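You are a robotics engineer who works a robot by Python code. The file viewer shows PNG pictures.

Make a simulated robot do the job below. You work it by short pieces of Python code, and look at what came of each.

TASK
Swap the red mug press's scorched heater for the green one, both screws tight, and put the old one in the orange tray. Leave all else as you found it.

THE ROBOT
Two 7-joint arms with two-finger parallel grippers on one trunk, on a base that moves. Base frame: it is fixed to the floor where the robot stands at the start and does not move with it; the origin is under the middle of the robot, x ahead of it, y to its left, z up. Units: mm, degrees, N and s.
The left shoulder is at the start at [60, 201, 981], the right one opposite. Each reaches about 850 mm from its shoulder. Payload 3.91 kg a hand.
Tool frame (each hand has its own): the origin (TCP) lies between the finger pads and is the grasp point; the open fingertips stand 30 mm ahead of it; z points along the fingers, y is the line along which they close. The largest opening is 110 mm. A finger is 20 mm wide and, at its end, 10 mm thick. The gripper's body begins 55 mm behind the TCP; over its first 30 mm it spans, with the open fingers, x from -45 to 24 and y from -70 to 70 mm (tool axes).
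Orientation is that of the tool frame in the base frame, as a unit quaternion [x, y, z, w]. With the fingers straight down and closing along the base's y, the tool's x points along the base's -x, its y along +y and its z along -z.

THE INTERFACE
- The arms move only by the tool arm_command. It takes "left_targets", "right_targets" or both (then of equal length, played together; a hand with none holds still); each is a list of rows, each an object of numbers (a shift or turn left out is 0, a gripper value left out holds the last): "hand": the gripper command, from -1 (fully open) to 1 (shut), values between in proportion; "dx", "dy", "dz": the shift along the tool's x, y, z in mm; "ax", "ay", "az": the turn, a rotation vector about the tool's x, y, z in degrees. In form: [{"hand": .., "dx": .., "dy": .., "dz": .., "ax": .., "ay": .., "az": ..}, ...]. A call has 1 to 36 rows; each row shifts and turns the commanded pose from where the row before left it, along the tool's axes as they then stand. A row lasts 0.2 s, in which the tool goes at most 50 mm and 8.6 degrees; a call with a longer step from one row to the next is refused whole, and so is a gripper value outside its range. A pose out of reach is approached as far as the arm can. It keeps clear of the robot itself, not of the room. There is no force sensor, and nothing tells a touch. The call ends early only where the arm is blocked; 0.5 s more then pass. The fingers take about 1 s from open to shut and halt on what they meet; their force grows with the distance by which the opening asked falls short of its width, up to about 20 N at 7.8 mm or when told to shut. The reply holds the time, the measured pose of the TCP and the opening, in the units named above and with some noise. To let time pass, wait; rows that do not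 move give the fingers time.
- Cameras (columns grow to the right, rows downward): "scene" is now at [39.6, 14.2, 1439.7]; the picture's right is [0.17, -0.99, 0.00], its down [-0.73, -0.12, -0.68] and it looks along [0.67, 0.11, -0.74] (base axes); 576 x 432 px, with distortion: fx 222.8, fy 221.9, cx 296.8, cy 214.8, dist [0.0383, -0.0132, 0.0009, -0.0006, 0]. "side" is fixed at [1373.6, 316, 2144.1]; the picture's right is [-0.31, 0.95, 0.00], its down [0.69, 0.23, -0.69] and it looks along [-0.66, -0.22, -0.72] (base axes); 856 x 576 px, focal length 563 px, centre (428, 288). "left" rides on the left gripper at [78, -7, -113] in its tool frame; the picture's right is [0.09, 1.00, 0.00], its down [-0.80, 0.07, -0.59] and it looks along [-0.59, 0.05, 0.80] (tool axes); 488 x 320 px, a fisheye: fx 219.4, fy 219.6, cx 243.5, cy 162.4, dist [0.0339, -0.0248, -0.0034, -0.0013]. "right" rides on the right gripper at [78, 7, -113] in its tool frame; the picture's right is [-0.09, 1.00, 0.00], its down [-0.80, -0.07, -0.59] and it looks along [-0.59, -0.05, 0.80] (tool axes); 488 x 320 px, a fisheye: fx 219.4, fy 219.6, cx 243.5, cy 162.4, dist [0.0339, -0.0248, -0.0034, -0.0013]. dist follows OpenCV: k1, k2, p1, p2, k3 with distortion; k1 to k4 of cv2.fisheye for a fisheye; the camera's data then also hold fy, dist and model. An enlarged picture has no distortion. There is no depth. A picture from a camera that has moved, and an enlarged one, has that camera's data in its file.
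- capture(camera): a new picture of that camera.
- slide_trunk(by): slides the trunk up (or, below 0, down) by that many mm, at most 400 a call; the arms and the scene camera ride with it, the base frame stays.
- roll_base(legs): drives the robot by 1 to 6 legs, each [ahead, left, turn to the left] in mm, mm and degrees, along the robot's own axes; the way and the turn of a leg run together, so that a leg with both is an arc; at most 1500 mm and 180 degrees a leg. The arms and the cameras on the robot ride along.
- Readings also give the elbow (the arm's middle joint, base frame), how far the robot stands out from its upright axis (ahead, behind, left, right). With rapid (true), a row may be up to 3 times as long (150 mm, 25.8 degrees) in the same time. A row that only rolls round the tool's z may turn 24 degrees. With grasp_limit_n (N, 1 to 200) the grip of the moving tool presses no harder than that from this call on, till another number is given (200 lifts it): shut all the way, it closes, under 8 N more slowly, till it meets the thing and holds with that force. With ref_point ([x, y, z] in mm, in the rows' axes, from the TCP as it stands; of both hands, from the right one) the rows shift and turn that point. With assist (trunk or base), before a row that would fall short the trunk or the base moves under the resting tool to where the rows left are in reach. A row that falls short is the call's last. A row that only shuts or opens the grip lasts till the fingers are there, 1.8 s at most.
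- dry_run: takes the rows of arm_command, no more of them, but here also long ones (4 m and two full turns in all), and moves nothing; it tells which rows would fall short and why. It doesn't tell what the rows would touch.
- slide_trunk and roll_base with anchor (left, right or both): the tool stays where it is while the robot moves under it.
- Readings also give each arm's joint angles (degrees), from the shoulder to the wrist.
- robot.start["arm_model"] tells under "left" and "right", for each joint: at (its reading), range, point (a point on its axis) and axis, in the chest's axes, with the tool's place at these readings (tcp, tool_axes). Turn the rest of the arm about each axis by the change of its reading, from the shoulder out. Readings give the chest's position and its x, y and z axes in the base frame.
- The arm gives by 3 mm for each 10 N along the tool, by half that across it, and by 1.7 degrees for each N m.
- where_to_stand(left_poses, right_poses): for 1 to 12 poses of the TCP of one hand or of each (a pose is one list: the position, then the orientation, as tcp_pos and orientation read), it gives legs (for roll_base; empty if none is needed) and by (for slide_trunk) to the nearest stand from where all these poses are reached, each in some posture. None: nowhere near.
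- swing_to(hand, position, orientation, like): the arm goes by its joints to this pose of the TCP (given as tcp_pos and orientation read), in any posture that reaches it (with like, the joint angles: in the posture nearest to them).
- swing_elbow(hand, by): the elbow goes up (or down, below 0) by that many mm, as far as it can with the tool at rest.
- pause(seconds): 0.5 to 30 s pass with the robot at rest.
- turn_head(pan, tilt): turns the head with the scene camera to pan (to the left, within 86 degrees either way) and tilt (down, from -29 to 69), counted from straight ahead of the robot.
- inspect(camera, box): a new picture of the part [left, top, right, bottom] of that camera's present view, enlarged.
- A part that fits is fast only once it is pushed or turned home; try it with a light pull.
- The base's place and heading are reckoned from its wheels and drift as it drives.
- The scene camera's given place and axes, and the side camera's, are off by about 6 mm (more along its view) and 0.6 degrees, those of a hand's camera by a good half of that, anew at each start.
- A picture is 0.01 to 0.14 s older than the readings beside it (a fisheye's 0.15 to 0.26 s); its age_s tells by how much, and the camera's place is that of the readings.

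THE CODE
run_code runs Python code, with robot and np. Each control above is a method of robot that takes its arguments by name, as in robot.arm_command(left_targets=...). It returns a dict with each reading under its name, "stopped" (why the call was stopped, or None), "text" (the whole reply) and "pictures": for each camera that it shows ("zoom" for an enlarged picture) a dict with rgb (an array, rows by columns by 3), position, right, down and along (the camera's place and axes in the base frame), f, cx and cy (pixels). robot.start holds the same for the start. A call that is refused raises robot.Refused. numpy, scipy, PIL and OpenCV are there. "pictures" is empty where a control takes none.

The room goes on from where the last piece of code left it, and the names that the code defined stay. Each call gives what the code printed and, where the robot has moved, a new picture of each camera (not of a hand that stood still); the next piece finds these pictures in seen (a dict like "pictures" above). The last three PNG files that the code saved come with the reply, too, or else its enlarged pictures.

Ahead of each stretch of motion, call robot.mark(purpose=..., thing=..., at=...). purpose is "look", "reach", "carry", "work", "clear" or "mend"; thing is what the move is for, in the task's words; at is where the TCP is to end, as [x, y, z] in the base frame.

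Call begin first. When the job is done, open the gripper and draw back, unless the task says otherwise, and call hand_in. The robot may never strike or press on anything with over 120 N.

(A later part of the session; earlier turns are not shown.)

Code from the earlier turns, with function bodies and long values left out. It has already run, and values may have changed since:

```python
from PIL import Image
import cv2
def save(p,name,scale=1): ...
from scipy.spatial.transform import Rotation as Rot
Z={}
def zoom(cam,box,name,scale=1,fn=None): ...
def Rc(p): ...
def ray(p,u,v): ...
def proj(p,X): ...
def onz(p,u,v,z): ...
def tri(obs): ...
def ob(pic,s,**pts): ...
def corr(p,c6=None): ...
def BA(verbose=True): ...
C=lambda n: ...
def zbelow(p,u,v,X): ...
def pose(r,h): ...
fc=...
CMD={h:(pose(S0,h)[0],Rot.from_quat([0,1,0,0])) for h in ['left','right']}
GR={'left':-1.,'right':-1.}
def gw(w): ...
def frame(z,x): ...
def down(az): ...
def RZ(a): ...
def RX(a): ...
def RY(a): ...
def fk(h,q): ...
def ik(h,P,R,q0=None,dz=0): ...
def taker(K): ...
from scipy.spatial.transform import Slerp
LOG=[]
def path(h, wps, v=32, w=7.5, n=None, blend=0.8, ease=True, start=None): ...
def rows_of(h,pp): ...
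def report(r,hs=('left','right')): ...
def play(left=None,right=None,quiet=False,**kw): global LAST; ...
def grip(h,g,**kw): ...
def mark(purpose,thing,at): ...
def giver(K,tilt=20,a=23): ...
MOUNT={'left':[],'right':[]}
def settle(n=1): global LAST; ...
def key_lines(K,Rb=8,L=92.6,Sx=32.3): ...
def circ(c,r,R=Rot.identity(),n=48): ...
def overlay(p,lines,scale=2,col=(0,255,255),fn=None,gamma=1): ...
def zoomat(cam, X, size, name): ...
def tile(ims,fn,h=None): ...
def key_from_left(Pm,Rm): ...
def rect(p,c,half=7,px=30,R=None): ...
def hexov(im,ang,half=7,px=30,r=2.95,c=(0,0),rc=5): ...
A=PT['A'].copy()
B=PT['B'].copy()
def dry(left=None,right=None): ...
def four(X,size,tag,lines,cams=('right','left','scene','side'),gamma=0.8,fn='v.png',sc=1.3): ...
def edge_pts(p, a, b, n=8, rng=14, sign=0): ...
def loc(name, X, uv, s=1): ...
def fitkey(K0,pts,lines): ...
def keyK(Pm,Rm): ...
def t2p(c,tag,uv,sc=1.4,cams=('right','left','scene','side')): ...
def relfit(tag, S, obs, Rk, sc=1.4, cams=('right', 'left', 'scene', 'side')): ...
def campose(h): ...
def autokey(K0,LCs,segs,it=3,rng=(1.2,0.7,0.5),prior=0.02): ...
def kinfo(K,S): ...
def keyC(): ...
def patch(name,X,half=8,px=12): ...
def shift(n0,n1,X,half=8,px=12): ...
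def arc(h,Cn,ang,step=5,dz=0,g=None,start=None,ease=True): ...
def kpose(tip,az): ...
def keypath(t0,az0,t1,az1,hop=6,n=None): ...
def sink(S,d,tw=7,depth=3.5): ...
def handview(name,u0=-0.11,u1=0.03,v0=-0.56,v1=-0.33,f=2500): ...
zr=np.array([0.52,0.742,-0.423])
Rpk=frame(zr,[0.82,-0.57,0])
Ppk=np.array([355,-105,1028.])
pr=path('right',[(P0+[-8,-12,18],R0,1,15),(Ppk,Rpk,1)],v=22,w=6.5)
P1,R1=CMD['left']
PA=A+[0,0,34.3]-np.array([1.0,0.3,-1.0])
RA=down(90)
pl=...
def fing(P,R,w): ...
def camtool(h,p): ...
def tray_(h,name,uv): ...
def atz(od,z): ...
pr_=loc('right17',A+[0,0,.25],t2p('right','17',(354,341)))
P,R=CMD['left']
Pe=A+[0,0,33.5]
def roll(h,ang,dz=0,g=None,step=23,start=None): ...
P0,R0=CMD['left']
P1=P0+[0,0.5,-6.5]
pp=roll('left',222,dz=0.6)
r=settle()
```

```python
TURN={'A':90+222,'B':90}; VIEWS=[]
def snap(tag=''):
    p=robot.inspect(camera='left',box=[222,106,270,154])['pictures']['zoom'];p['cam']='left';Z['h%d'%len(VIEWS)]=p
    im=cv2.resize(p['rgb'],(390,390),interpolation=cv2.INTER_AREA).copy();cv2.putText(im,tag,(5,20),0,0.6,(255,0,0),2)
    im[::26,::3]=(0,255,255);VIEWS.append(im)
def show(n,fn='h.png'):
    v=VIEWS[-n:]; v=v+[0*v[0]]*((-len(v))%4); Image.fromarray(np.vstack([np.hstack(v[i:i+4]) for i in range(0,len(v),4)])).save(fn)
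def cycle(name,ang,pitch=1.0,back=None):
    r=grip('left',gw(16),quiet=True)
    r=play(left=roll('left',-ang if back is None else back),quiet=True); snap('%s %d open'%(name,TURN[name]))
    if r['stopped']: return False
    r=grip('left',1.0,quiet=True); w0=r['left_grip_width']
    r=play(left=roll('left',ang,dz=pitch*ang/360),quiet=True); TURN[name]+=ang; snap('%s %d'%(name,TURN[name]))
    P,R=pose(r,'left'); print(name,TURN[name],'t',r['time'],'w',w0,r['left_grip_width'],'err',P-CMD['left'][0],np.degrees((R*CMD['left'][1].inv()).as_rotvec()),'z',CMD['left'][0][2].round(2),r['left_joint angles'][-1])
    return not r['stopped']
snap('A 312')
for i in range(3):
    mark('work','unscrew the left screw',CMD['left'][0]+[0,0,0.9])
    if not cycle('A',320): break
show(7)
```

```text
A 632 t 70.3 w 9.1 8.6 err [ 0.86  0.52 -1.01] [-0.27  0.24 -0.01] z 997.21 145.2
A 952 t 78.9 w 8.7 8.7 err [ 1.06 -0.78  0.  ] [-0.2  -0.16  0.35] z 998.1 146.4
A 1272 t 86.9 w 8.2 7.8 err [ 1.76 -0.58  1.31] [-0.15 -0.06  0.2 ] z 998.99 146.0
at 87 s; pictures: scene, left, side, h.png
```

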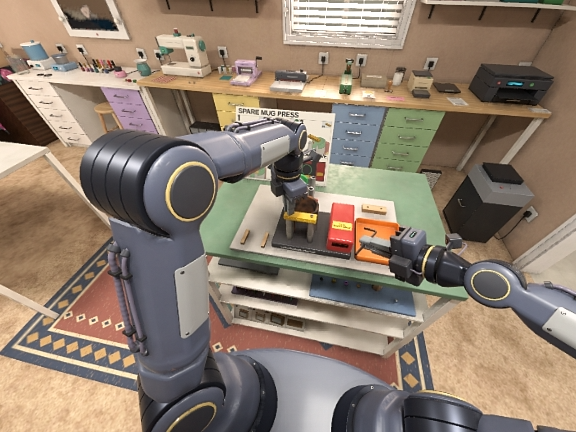

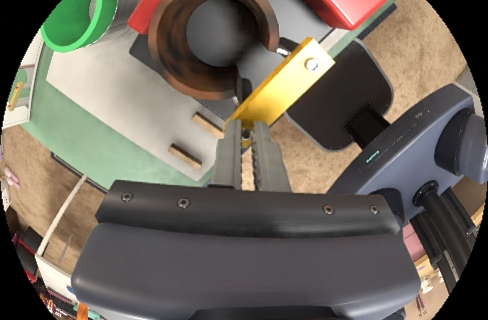

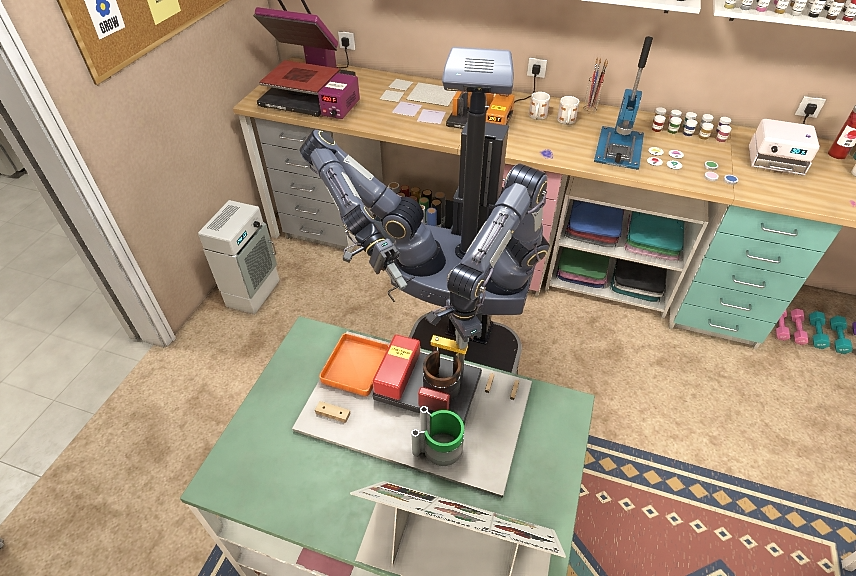

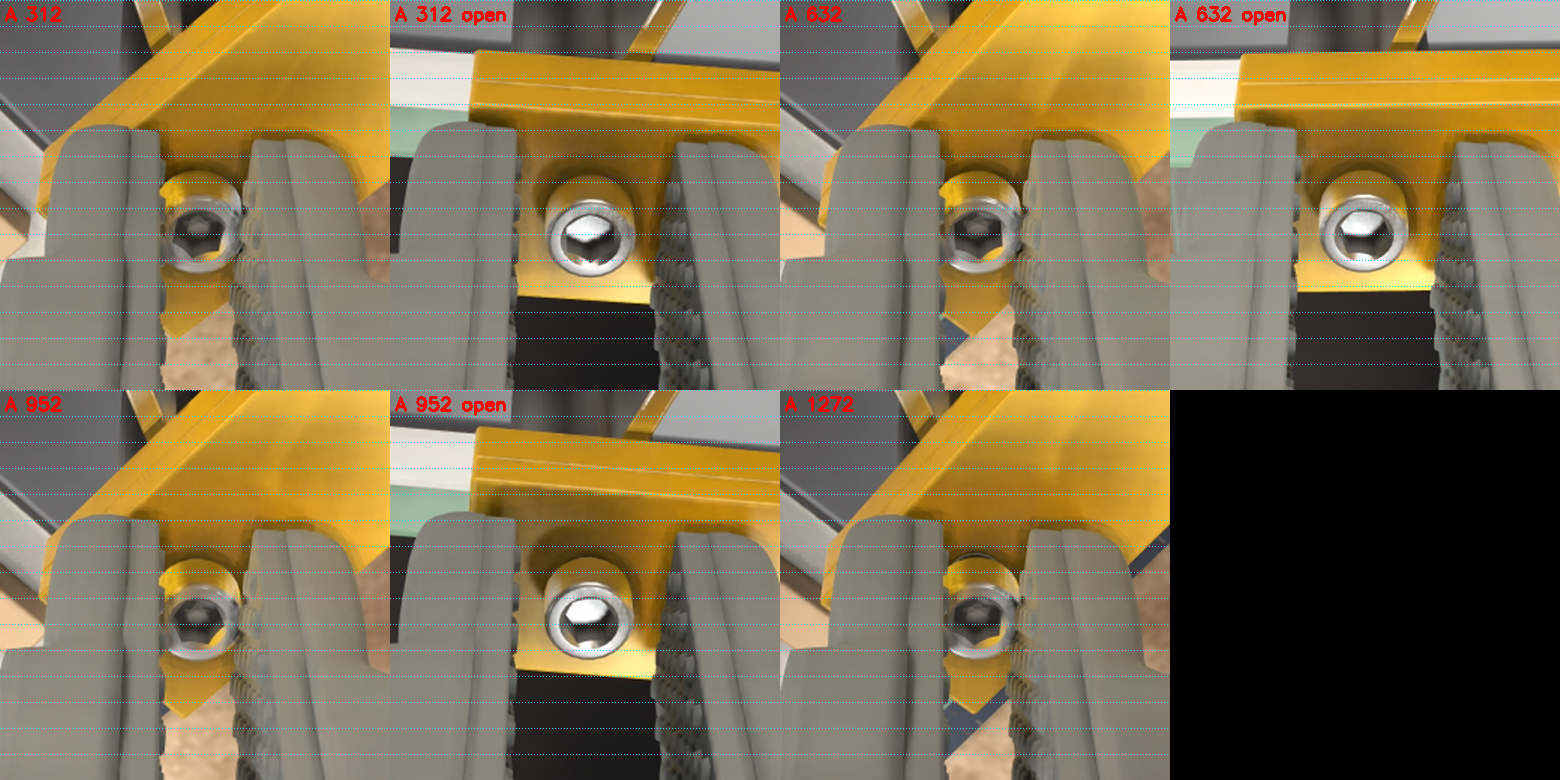

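```python
r=settle(); report(r); print(r['text'])
four(A+[0,0,2],26,'19',[],sc=1.4)
for c in ['right','scene','side']:
    print(c,shift(c+'18',c+'19',A+[0,0,14],8),shift(c+'18',c+'19',B+[0,0,-3],8)[0] if c=='right' else '')
for rr,cm in LOG[-16:]: print(rr['time'],np.array(rr['left_tcp_pos'])-cm['left'][0],rr['left_grip_width'],rr['chest position'],rr['left_joint angles'])
```

```text
left t 87.4 pos [ 480.3  114.  1000.3] err [ 1.76 -0.58  1.31] rot [-0.15 -0.06  0.2 ] w 7.8 q [-40.  33. -31.  82.  -3.  74. 146.]
right t 87.4 pos [ 355.2 -106.  1027.6] err [ 0.2 -1.  -0.4] rot [ 0.1  -0.23  0.34] w 4.0 q [  94.   34.  113.  136.  -17.   16. -127.]
time: 87.4
left_tcp_pos: [480.3, 114.0, 1000.3]
left_orientation: [0.914, -0.405, 0.001, 0.001]
left_grip_width: 7.8
left_joint angles: [-40.3, 32.7, -31.0, 82.5, -3.3, 73.5, 146.1]
left_elbow: [199.2, 189.9, 1287.3]
right_tcp_pos: [355.2, -106.0, 1027.6]
right_orientation: [0.805, -0.25, 0.162, -0.514]
right_grip_width: 4.0
right_joint angles: [93.9, 34.4, 112.9, 135.9, -17.0, 15.7, -126.9]
right_elbow: [45.5, -476.4, 1179.3]
trunk travel left (down, up): [-425.0, 165.0]
robot x, y, heading: [1.8, -1.1, -0.1]
stands out: [562.0, 289.0, 298.0, 558.0]
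chest position: [-8.5, -1.7, 981.2]
chest axes: [[1.0, 0.0, 0.0082], [0.0, 1.0, 0.0008], [-0.0082, -0.0008, 1.0]]
head pan, tilt: [9.6, 48.0]
right (array([2.26, 0.34, 4.58]), array([-0.31, -0.92,  0.22]), 0.9873461127281189) [ 1.39 -0.31  0.74]
scene (array([2.12, 0.23, 2.11]), array([-0.69, -0.15,  0.71]), 0.9841392040252686) 
side (array([-1.91, -0.71,  1.6 ]), array([0.61, 0.14, 0.78]), 0.9878318905830383) 
56.3 [ 1.46 -0.08 -1.82] 20.2 [-9.2, 0.2, 982.3] [-11.3, 30.5, 13.0, 82.1, -25.4, 78.2, -59.6]
57.7 [ 0.66 -0.08 -2.52] 16.3 [-9.2, 0.2, 982.3] [-11.1, 30.6, 12.9, 83.1, -25.6, 77.0, -59.4]
58.7 [ 0.76 -0.38 -2.32] 8.6 [-9.1, 0.2, 982.3] [-11.1, 30.8, 12.9, 82.7, -25.5, 77.4, -59.6]
61.5 [ 0.86  0.22 -2.02] 8.6 [-9.0, -0.1, 982.3] [-40.5, 33.0, -31.4, 83.1, -3.0, 72.7, 145.9]
62.8 [ 0.46 -0.08 -1.02] 15.7 [-9.3, 0.0, 982.3] [-40.2, 33.2, -31.2, 82.7, -2.9, 73.3, 145.4]
66.2 [ 2.66 -0.98 -0.82] 15.7 [-9.2, 0.2, 982.3] [0.6, 33.2, 31.0, 82.7, -34.5, 80.8, -151.4]
66.9 [-0.14 -1.38 -1.62] 9.1 [-9.1, 0.2, 982.3] [0.5, 33.2, 30.9, 82.7, -34.4, 81.0, -151.1]
70.3 [ 0.86  0.52 -1.01] 8.6 [-9.4, 0.0, 982.3] [-40.4, 33.4, -31.7, 82.5, -2.4, 73.5, 145.2]
71.2 [ 1.76  0.02 -0.31] 15.4 [-9.2, 0.0, 982.3] [-40.5, 33.3, -31.7, 82.4, -2.5, 73.5, 145.3]
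74.7 [ 1.66 -0.48 -0.01] 15.4 [-9.2, 0.2, 982.3] [0.2, 33.2, 30.7, 82.3, -34.0, 81.5, -151.8]
75.4 [ 0.56 -0.38  0.89] 8.7 [-9.2, 0.3, 982.3] [0.1, 33.2, 30.5, 82.1, -34.1, 81.5, -151.3]
78.9 [ 1.06 -0.78  0.  ] 8.7 [-8.8, -0.6, 981.8] [-39.6, 32.7, -30.1, 82.4, -3.6, 73.6, 146.4]
79.6 [ 1.26  0.72 -0.5 ] 15.9 [-8.6, -0.2, 981.8] [-39.6, 32.6, -30.1, 82.7, -3.8, 73.3, 146.1]
83.0 [ 1.56 -0.28  1.7 ] 15.9 [-8.8, -1.4, 981.2] [0.8, 33.1, 31.7, 82.3, -34.5, 81.7, -151.1]
83.5 [ 2.06 -0.48  1.3 ] 8.2 [-8.8, -1.4, 981.2] [0.8, 33.2, 31.6, 82.3, -34.6, 81.7, -151.2]
86.9 [ 1.76 -0.58  1.31] 7.8 [-8.6, -1.7, 981.2] [-40.3, 32.7, -30.9, 82.5, -3.3, 73.6, 146.0]
at 87 s; pictures: scene, side, v.png
```

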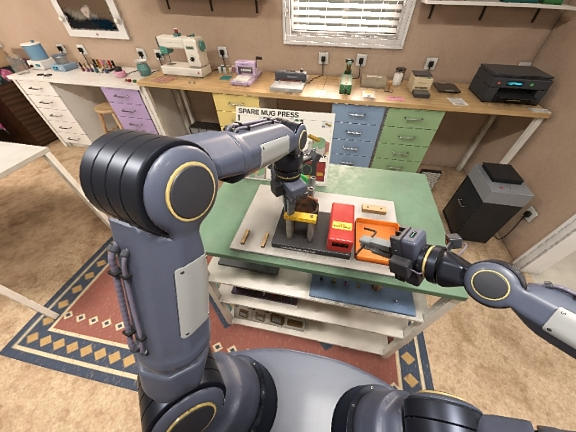

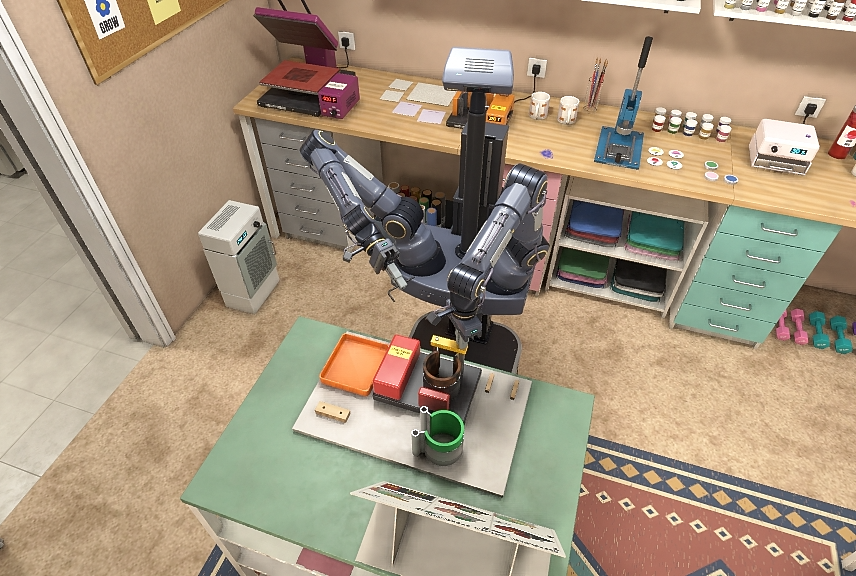

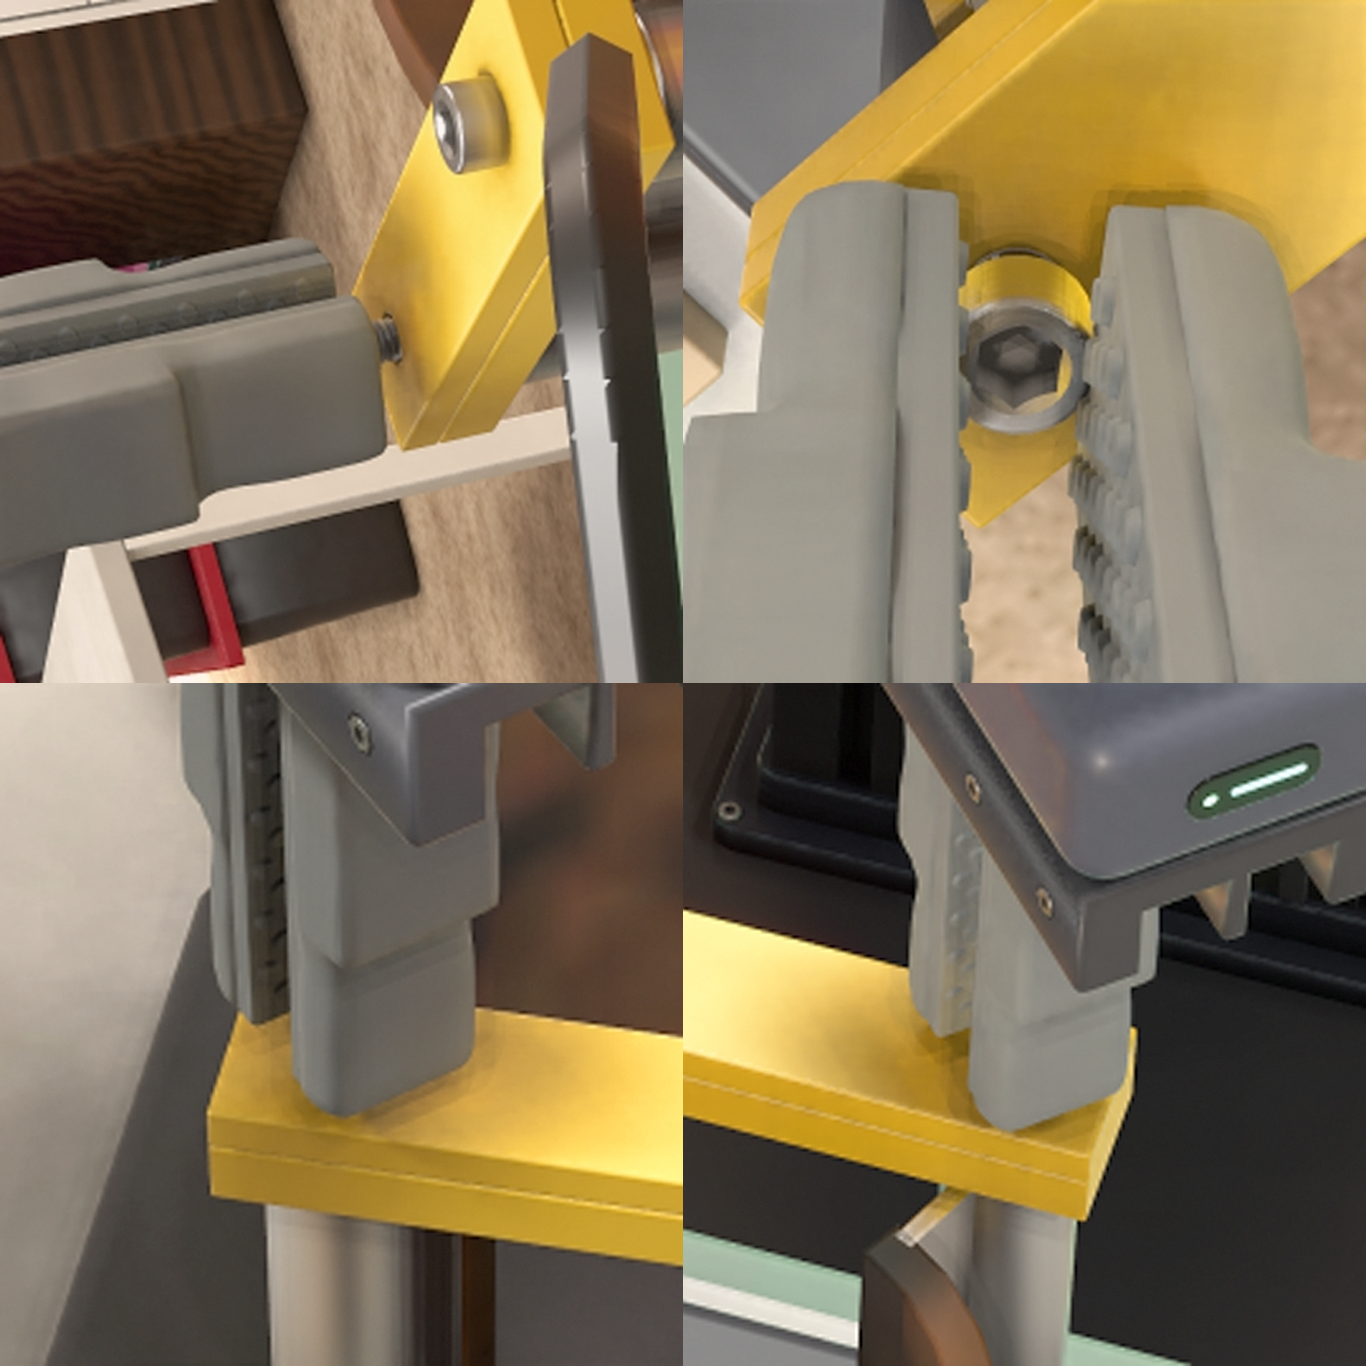

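```python
def cycle(name,ang,pitch=1.0,back=None,dzb=0,dxy=(0,0)):
    r=grip('left',gw(16),quiet=True)
    pp=roll('left',-ang if back is None else back,dz=dzb); n=len(pp)
    pp=[(P+np.array([dxy[0],dxy[1],0])*min(1,(i+1)/4),R,g) for i,(P,R,g) in enumerate(pp)]
    r=play(left=pp,quiet=True); snap('%s %d open'%(name,TURN[name]))
    if r['stopped']: return False
    r=grip('left',1.0,quiet=True); w0=r['left_grip_width']
    r=play(left=roll('left',ang,dz=pitch*ang/360),quiet=True); TURN[name]+=ang; snap('%s %d'%(name,TURN[name]))
    P,R=pose(r,'left'); print(name,TURN[name],'t',r['time'],'w',w0,r['left_grip_width'],'err',P-CMD['left'][0],np.degrees((R*CMD['left'][1].inv()).as_rotvec()),'z',CMD['left'][0][2].round(2),r['left_joint angles'][-1])
    return not r['stopped']
for i in range(3):
    mark('work','unscrew the left screw',CMD['left'][0]+[0,0,0.9])
    if not cycle('A',320,dzb=-2.4 if i==0 else 0): break
show(7)
four(A+[0,0,4],26,'20',[],sc=1.4,cams=('right','left'))
```

```text
A 1592 t 95.7 w 9.1 9.0 err [3.16 0.22 0.32] [-0.05 -0.1  -0.16] z 997.48 145.5
A 1912 t 104.1 w 8.9 8.8 err [-0.04  0.22  0.74] [-0.37  0.29  0.1 ] z 998.36 146.1
A 2232 t 112.9 w 7.8 7.8 err [0.96 0.92 1.45] [-0.05 -0.1  -0.01] z 999.25 146.1
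at 113 s; pictures: scene, side, h.png, v.png
```

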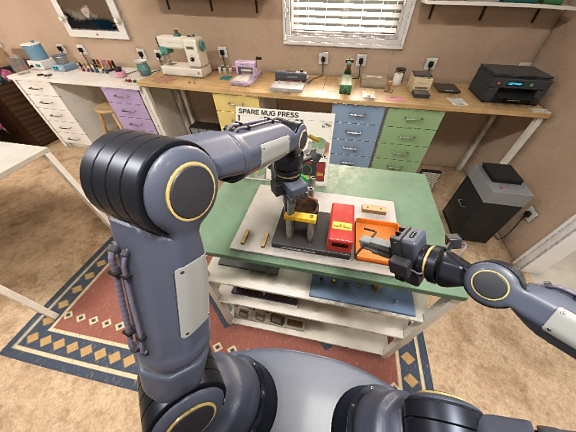

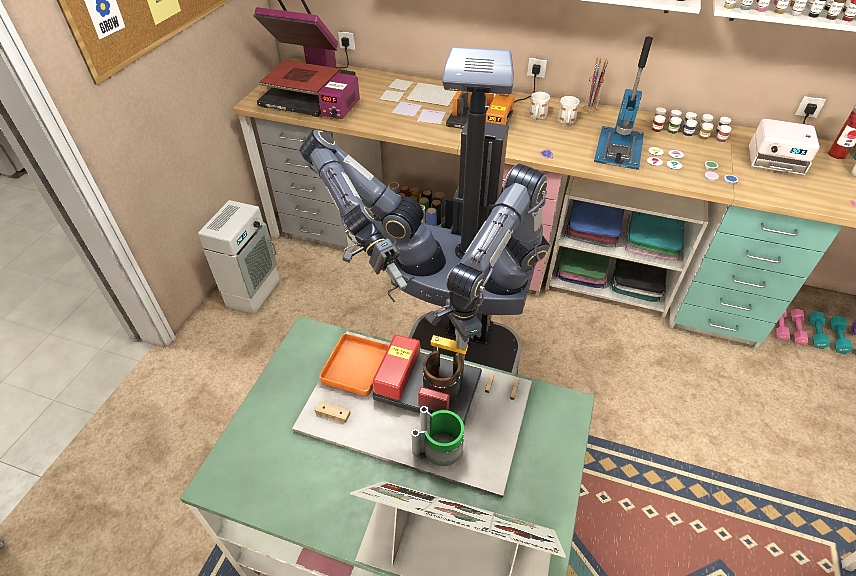

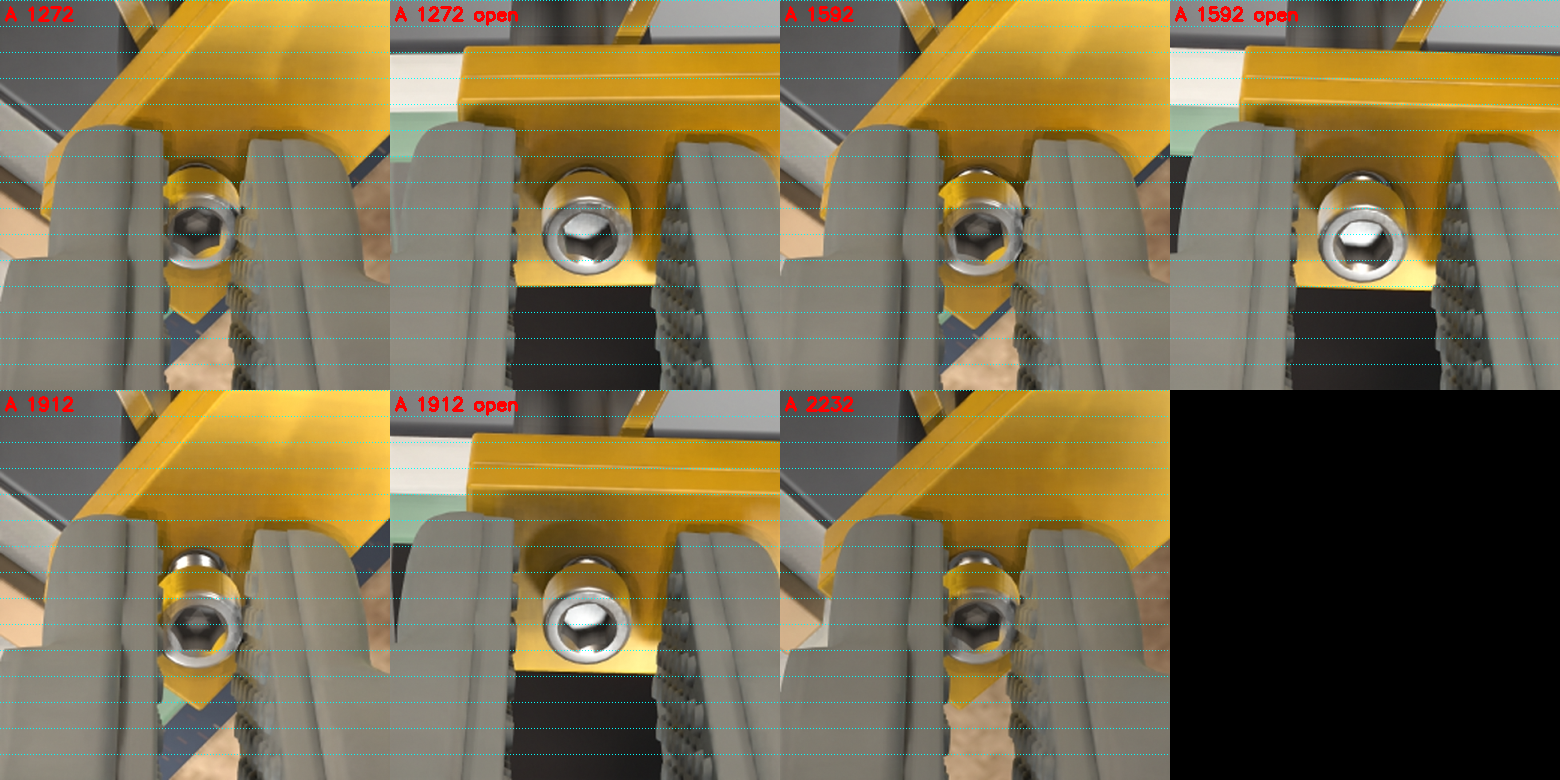

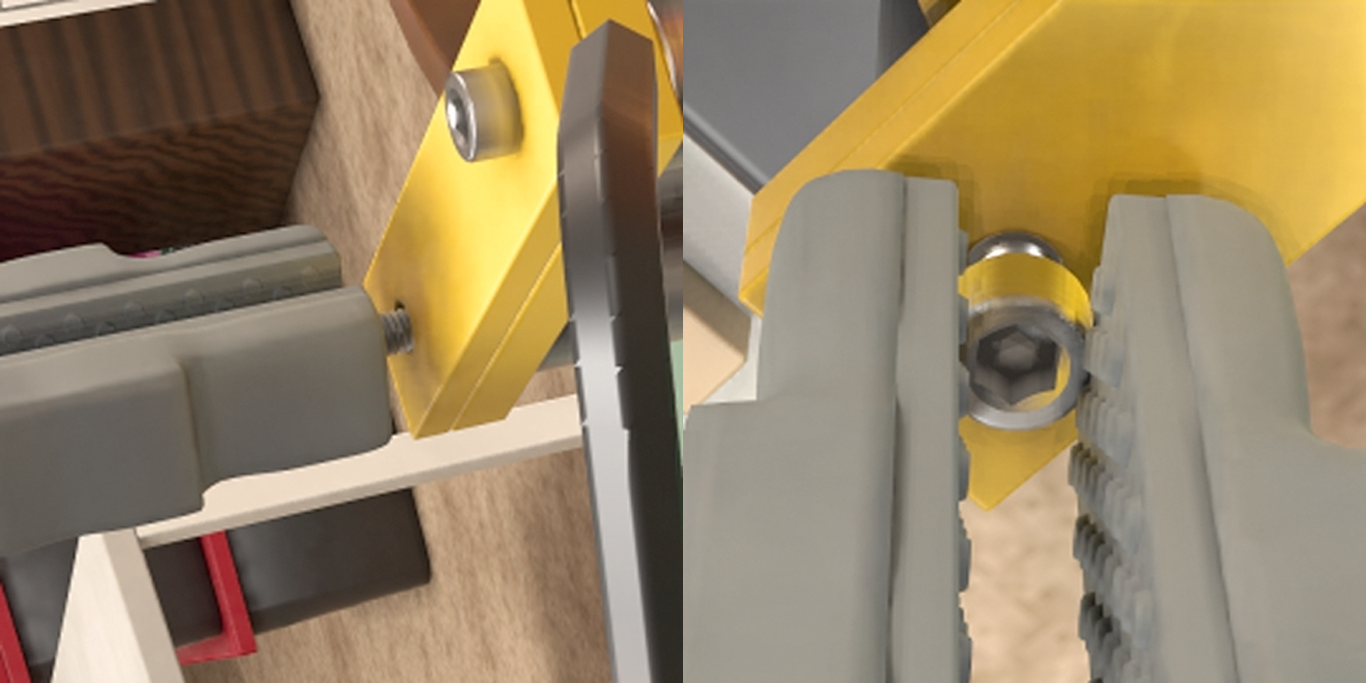

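```python
mark('clear','left screw',CMD['left'][0]+[0,0,8])
r=grip('left',gw(18),quiet=True)
P0,R0=CMD['left']; PB=np.array([477.7,46.7,994.6])
def hop(h,P1,ang,up=10,g=None,step=23,n=None):
    P0,R0=CMD[h]; n=n or max(8,int(np.ceil(abs(ang)/step))+1); w=np.ones(n); w[0]=w[-1]=0.5; ts=np.cumsum(w)/w.sum(); out=[]
    zt=max(P0[2],P1[2])+up; sm=lambda x:(lambda u:u*u*(3-2*u))(np.clip(x,0,1))
    for t in ts:
        P=P0+(P1-P0)*sm((t-0.17)/0.58); P[2]=P0[2]+(zt-P0[2])*sm(t/0.3)+(P1[2]-zt)*sm((t-0.62)/0.38)
        out.append((P,RZ(ang*t)*R0,GR[h] if g is None else g))
    return out
mark('reach','right screw',PB)
r=play(left=hop('left',PB,-324,up=9)); r=settle(); report(r,['left'])
snap('B 90 open'); show(4)
four((A+B)/2+[0,0,4],50,'21',[],sc=1.4)
```

```text
Traceback (most recent call last):
  File "code45", line 13, in <module>
    r=play(left=hop('left',PB,-324,up=9)); r=settle(); report(r,['left'])
  File "code11", line 43, in play
    r=robot.arm_command(**{h+'_targets':rows_of(h,p[i:i+step]) for h,p in pl.items()},**kw)
Refused: row 2 steps farther than a row can; nothing moved
at 114 s; pictures: scene, left, side
```

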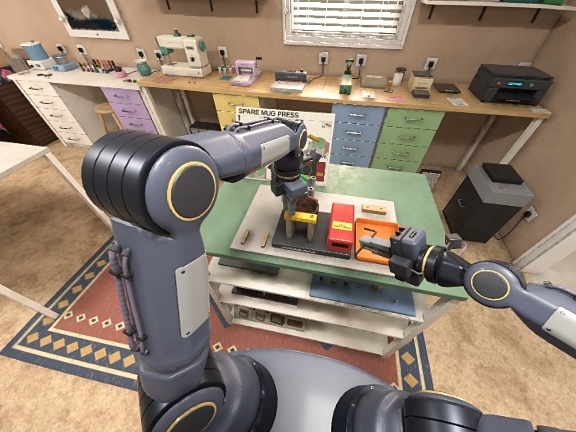

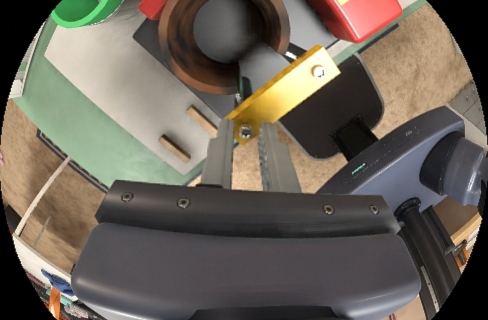

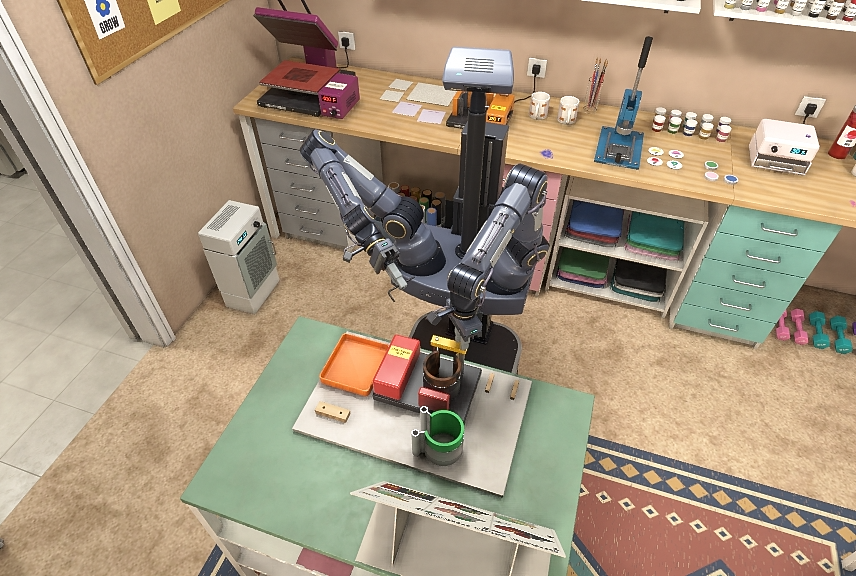

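```python
mark('reach','right screw',PB)
r=play(left=hop('left',PB,-324,up=9,step=21),rapid=True); r=settle(); report(r,['left'])
snap('B 90 open'); show(4)
four((A+B)/2+[0,0,4],50,'21',[],sc=1.4)
```

```text
left t 117.7 pos [478.4  45.3 994.2] err [ 0.7 -1.4 -0.4] rot [ 0.22 -0.14 -0.29] w 18.0 q [  -5.   40.   36.   78.  -38.   84. -146.]
left t 118.2 pos [478.5  45.3 994.2] err [ 0.8 -1.4 -0.4] rot [ 0.44 -0.16 -0.06] w 18.0 q [  -5.   40.   36.   78.  -38.   84. -145.]
at 118 s; pictures: scene, left, side, h.png, v.png
```

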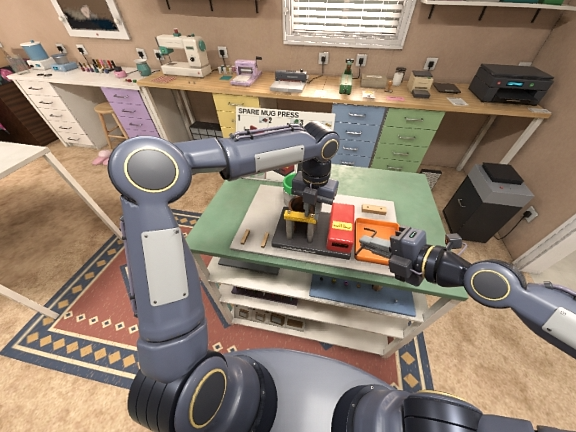

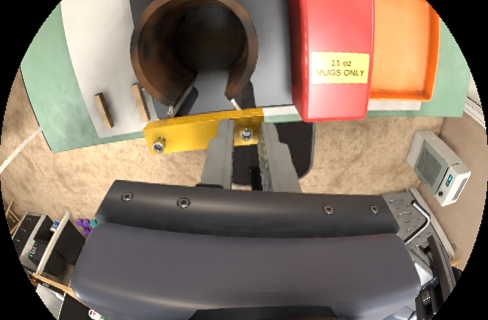

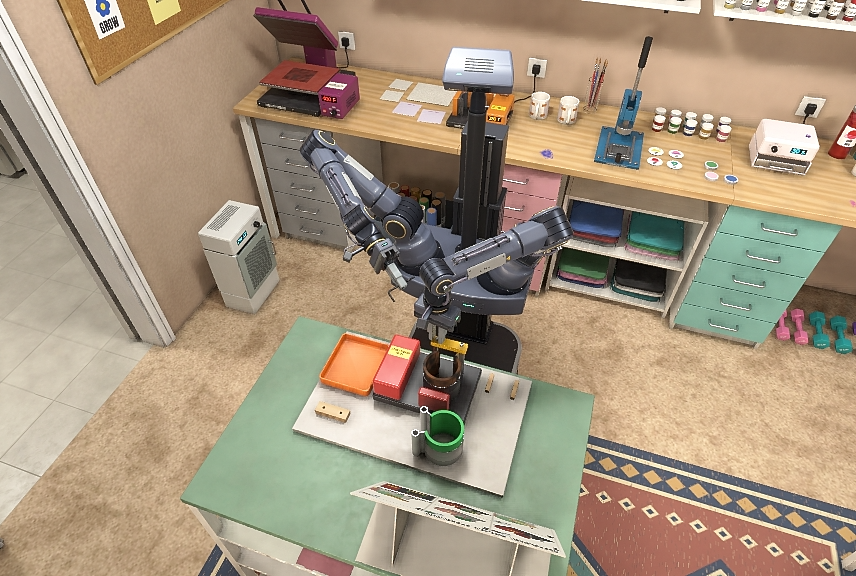

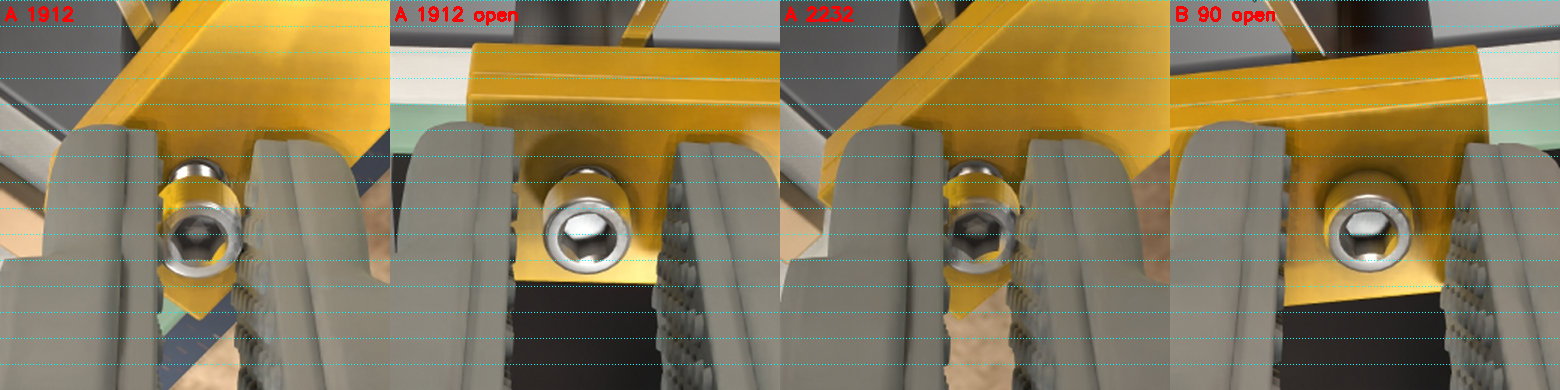

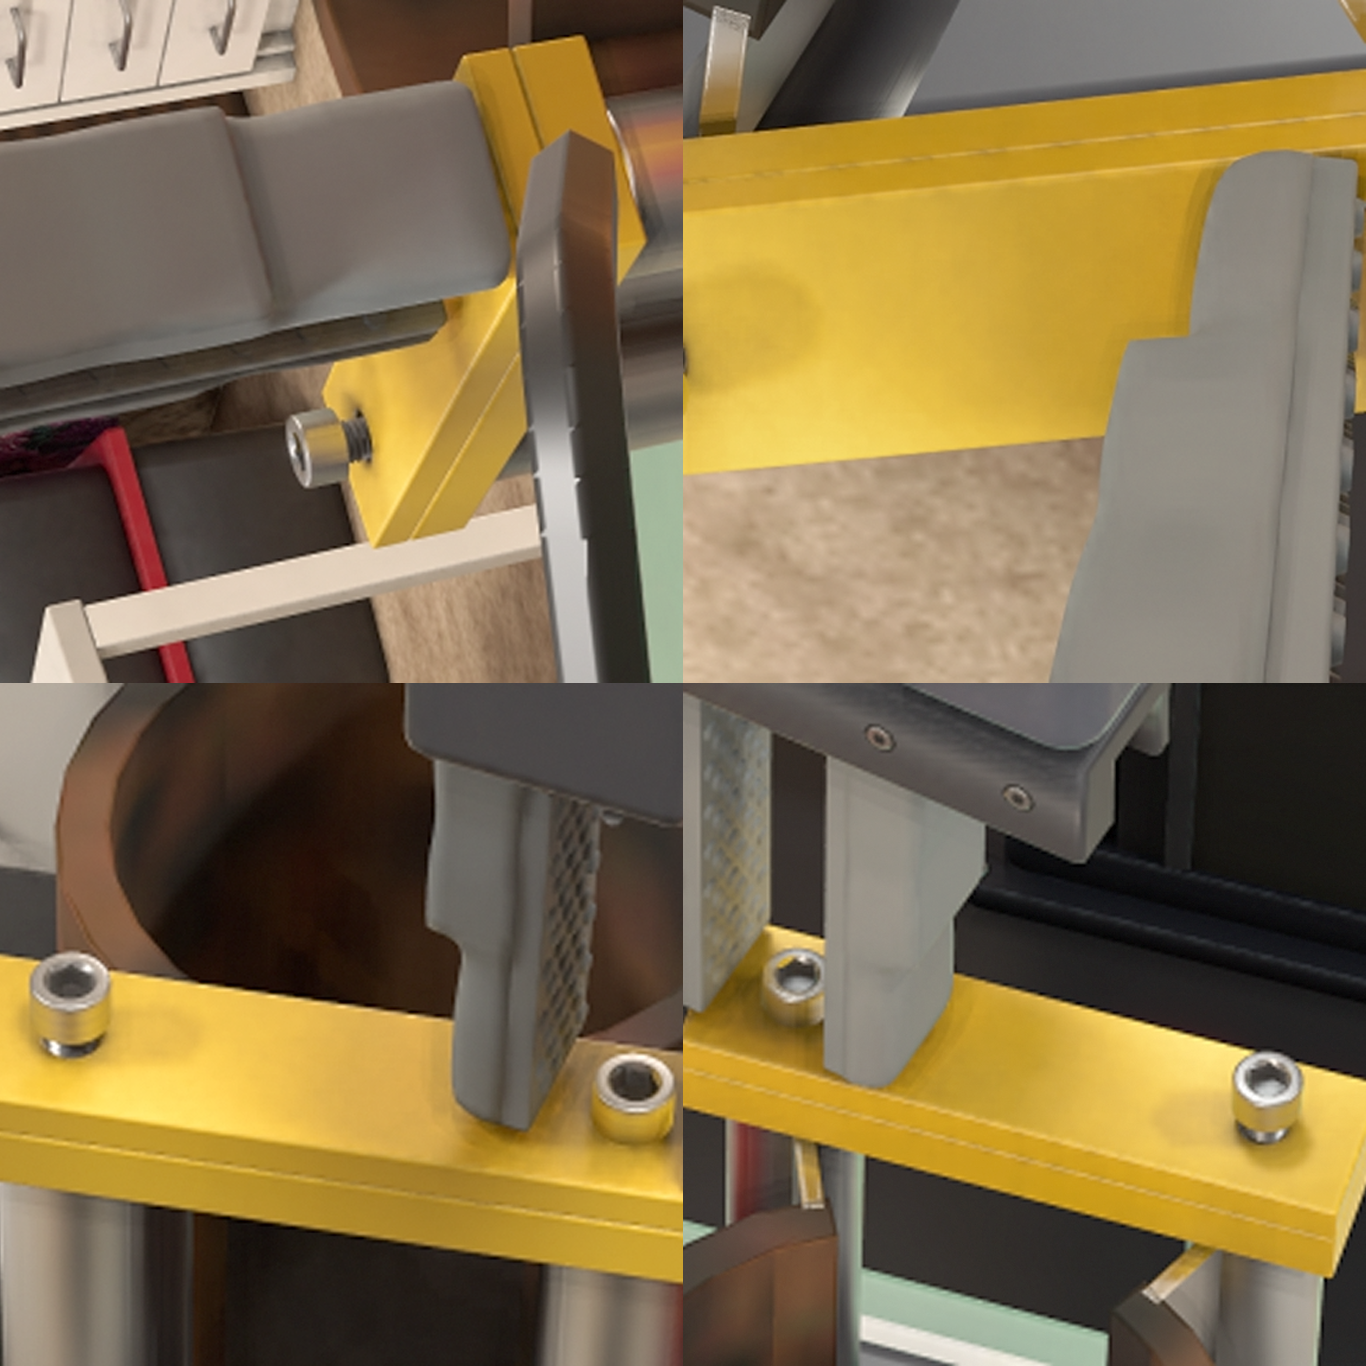

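```python
X,e=tri([(C(c+'21'),*t2p(c,'21',uv)) for c,uv in [('scene',(69,981)),('side',(1268,1079)),('right',(296,452))]]); print(X-A,e)
X2,e=tri([(C(c+'21'),*t2p(c,'21',uv)) for c,uv in [('scene',(633,1081)),('side',(797,973))]]); print(X2-B,e)
mark('work','unscrew the right screw',CMD['left'][0]+[0,0,4])
r=grip('left',1.0,quiet=True); print(r['left_grip_width'])
r=play(left=roll('left',320,dz=0.6)); TURN['B']+=320; snap('B %d'%TURN['B'])
for i in range(4):
    if not cycle('B',320,dzb=-0.8 if i==0 else (-0.4 if i==2 else 0)): break
show(9)
four(B+[0,0,4],26,'22',[],sc=1.4,cams=('right','left'))
```

```text
[-0.12  0.26  4.74] [0.27 0.15 0.26]
[0.27 0.11 0.69] [0.02 0.02]
9.0
left t 122.4 pos [478.3  46.3 997.7] err [ 0.6 -0.4  2.5] rot [ 0.1  -0.05  0.15] w 8.9 q [-46.  39. -31.  78.   0.  74. 148.]
B 730 t 130.9 w 8.8 8.8 err [ 1.7  -0.8   0.11] [-0.26 -0.    0.2 ] z 995.29 147.9
B 1050 t 139.2 w 8.7 8.5 err [ 0.9  -0.4  -0.18] [-0.1   0.05  0.05] z 996.18 147.9
B 1370 t 147.5 w 9.1 9.1 err [ 1.4  -0.6   2.33] [ 0.05 -0.15 -0.05] z 996.67 148.2
B 1690 t 156.1 w 8.8 8.7 err [ 1.   -1.    1.24] [ 0.2   0.16 -0.1 ] z 997.56 147.9
at 156 s; pictures: scene, left, side, h.png, v.png
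```

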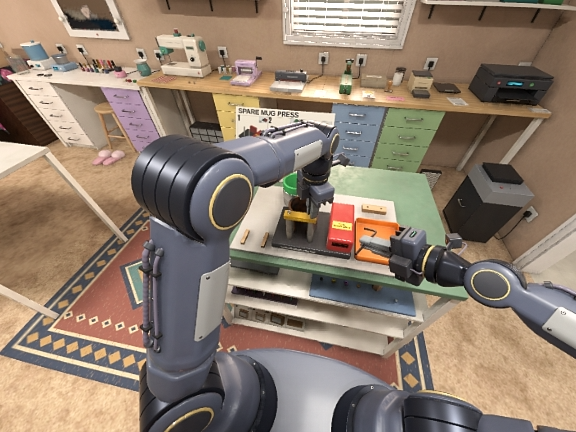

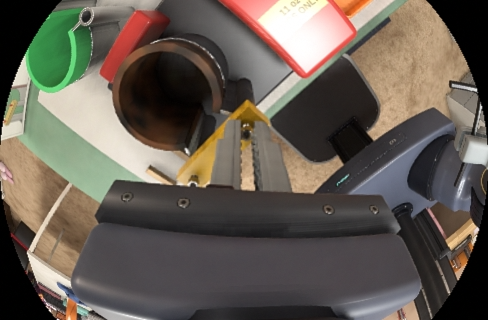

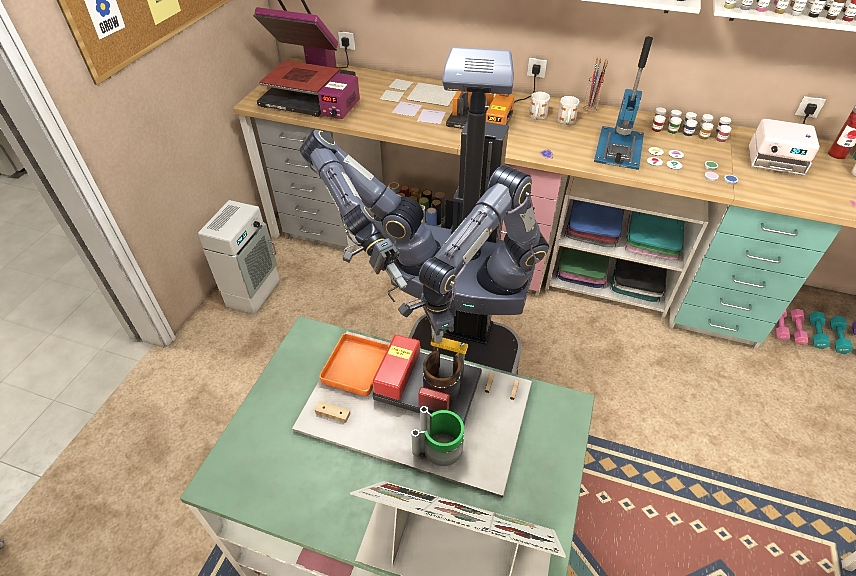

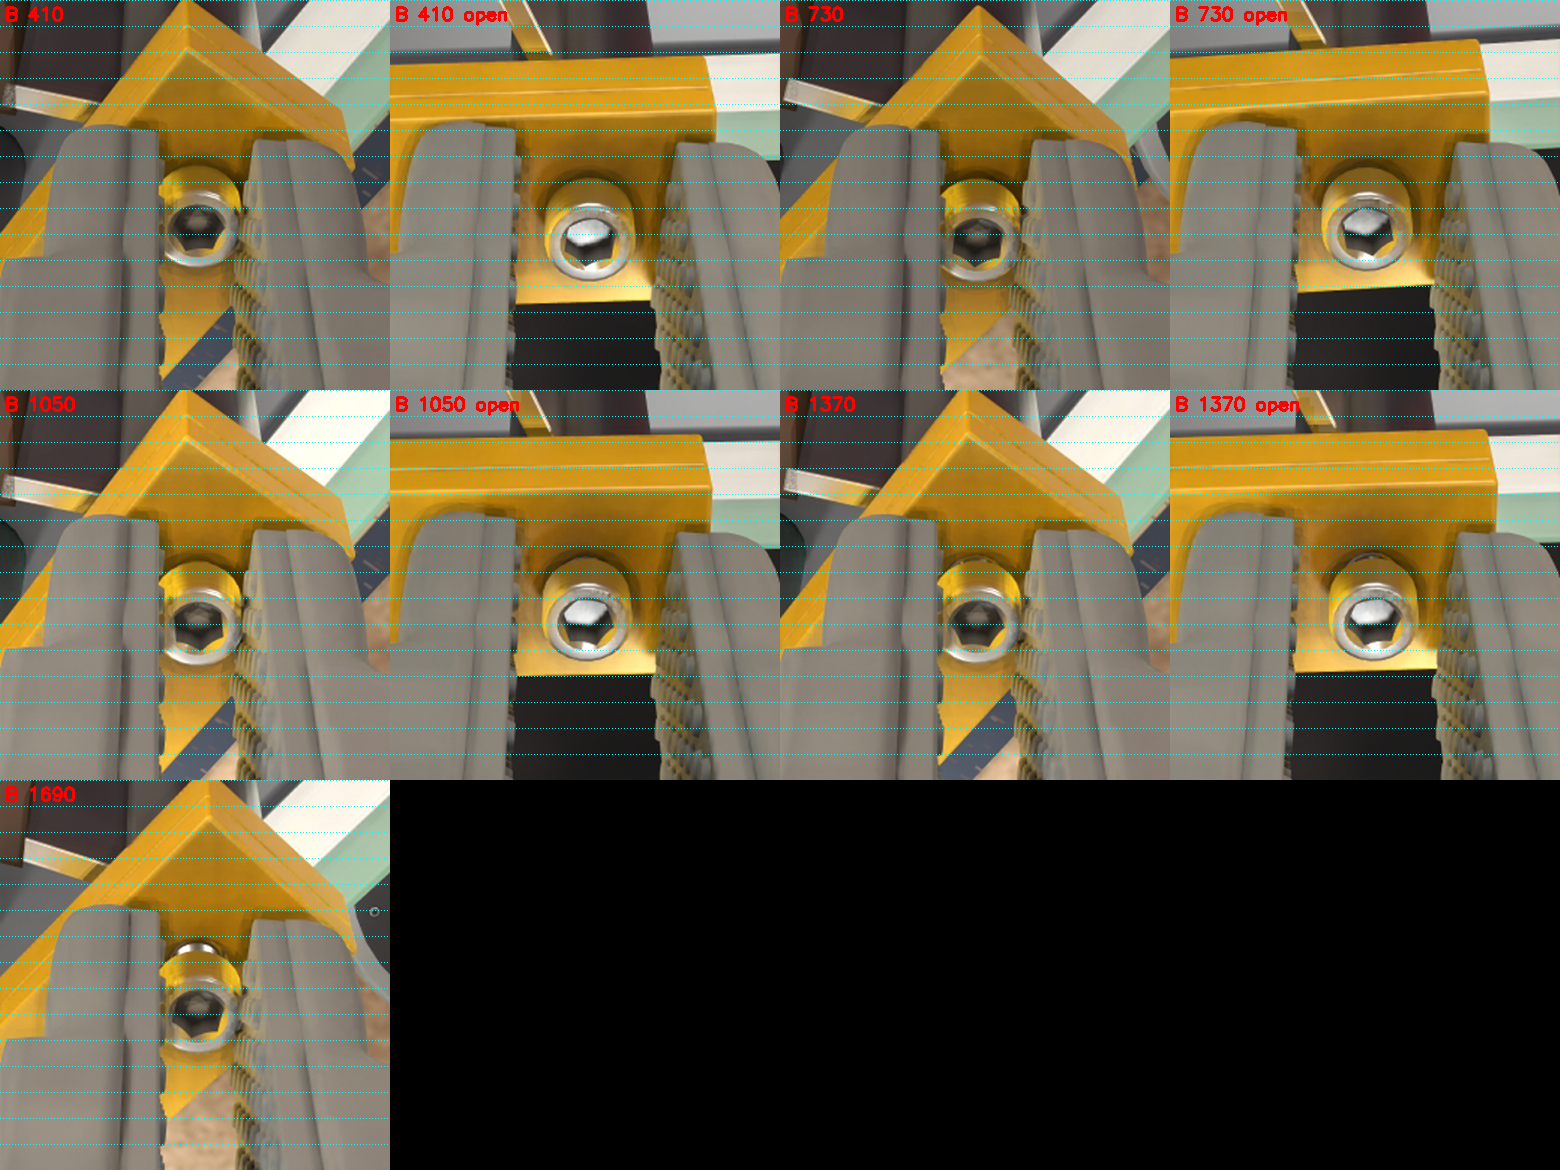

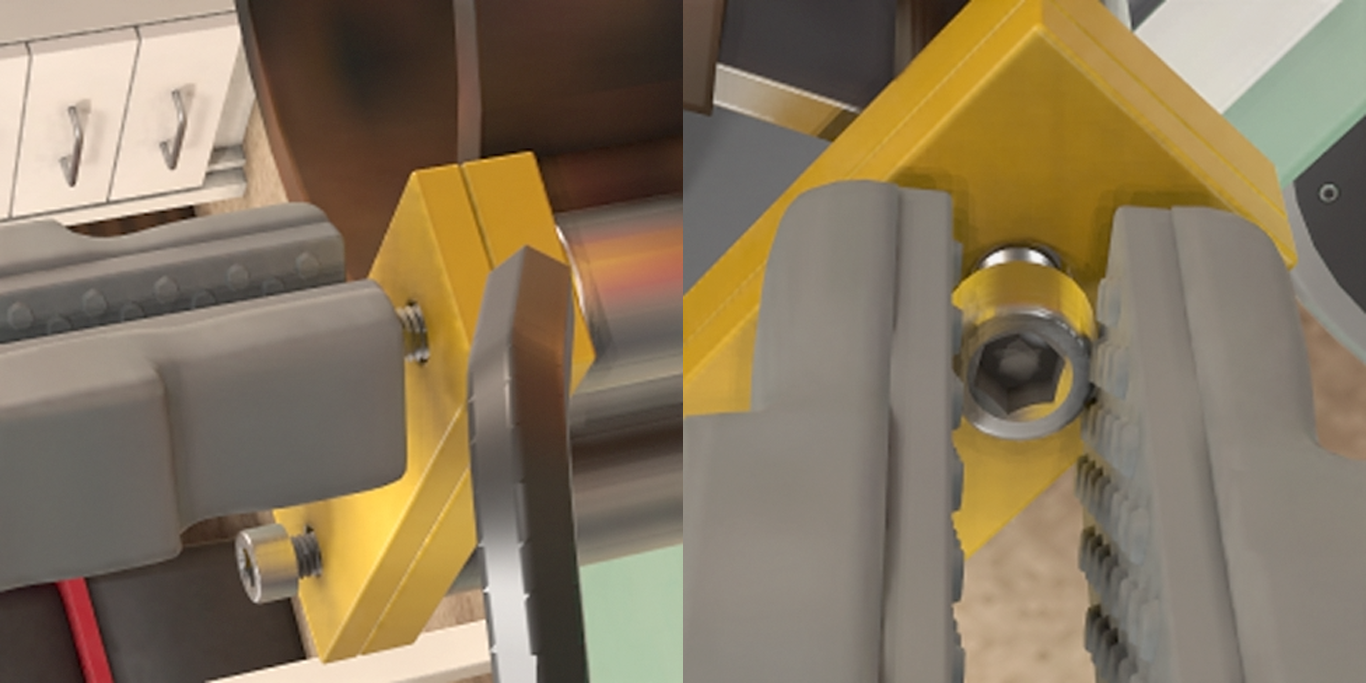

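```python
P0,R0=CMD['left']
mark('work','check the right screw is free',P0+[0,0,2.5])
r=play(left=[(P0+[0,0,1.2],R0,1),(P0+[0,0,2.5],R0,1)]); r=settle(); report(r,['left'])
four(B+[0,0,4],26,'23',[],sc=1.4,cams=('right','left'))
```

```text
left t 157.0 pos [ 479.8   46.4 1002.2] err [ 2.1  -0.3   2.14] rot [ 0.1  -0.05 -0.1 ] w 8.7 q [-46.  38. -30.  78.  -0.  76. 148.]
left t 157.5 pos [ 479.6   45.6 1002. ] err [ 1.9  -1.1   1.94] rot [ 0.1  -0.05 -0.1 ] w 8.7 q [-46.  38. -30.  78.  -0.  76. 148.]
at 157 s; pictures: scene, left, side, v.png
```

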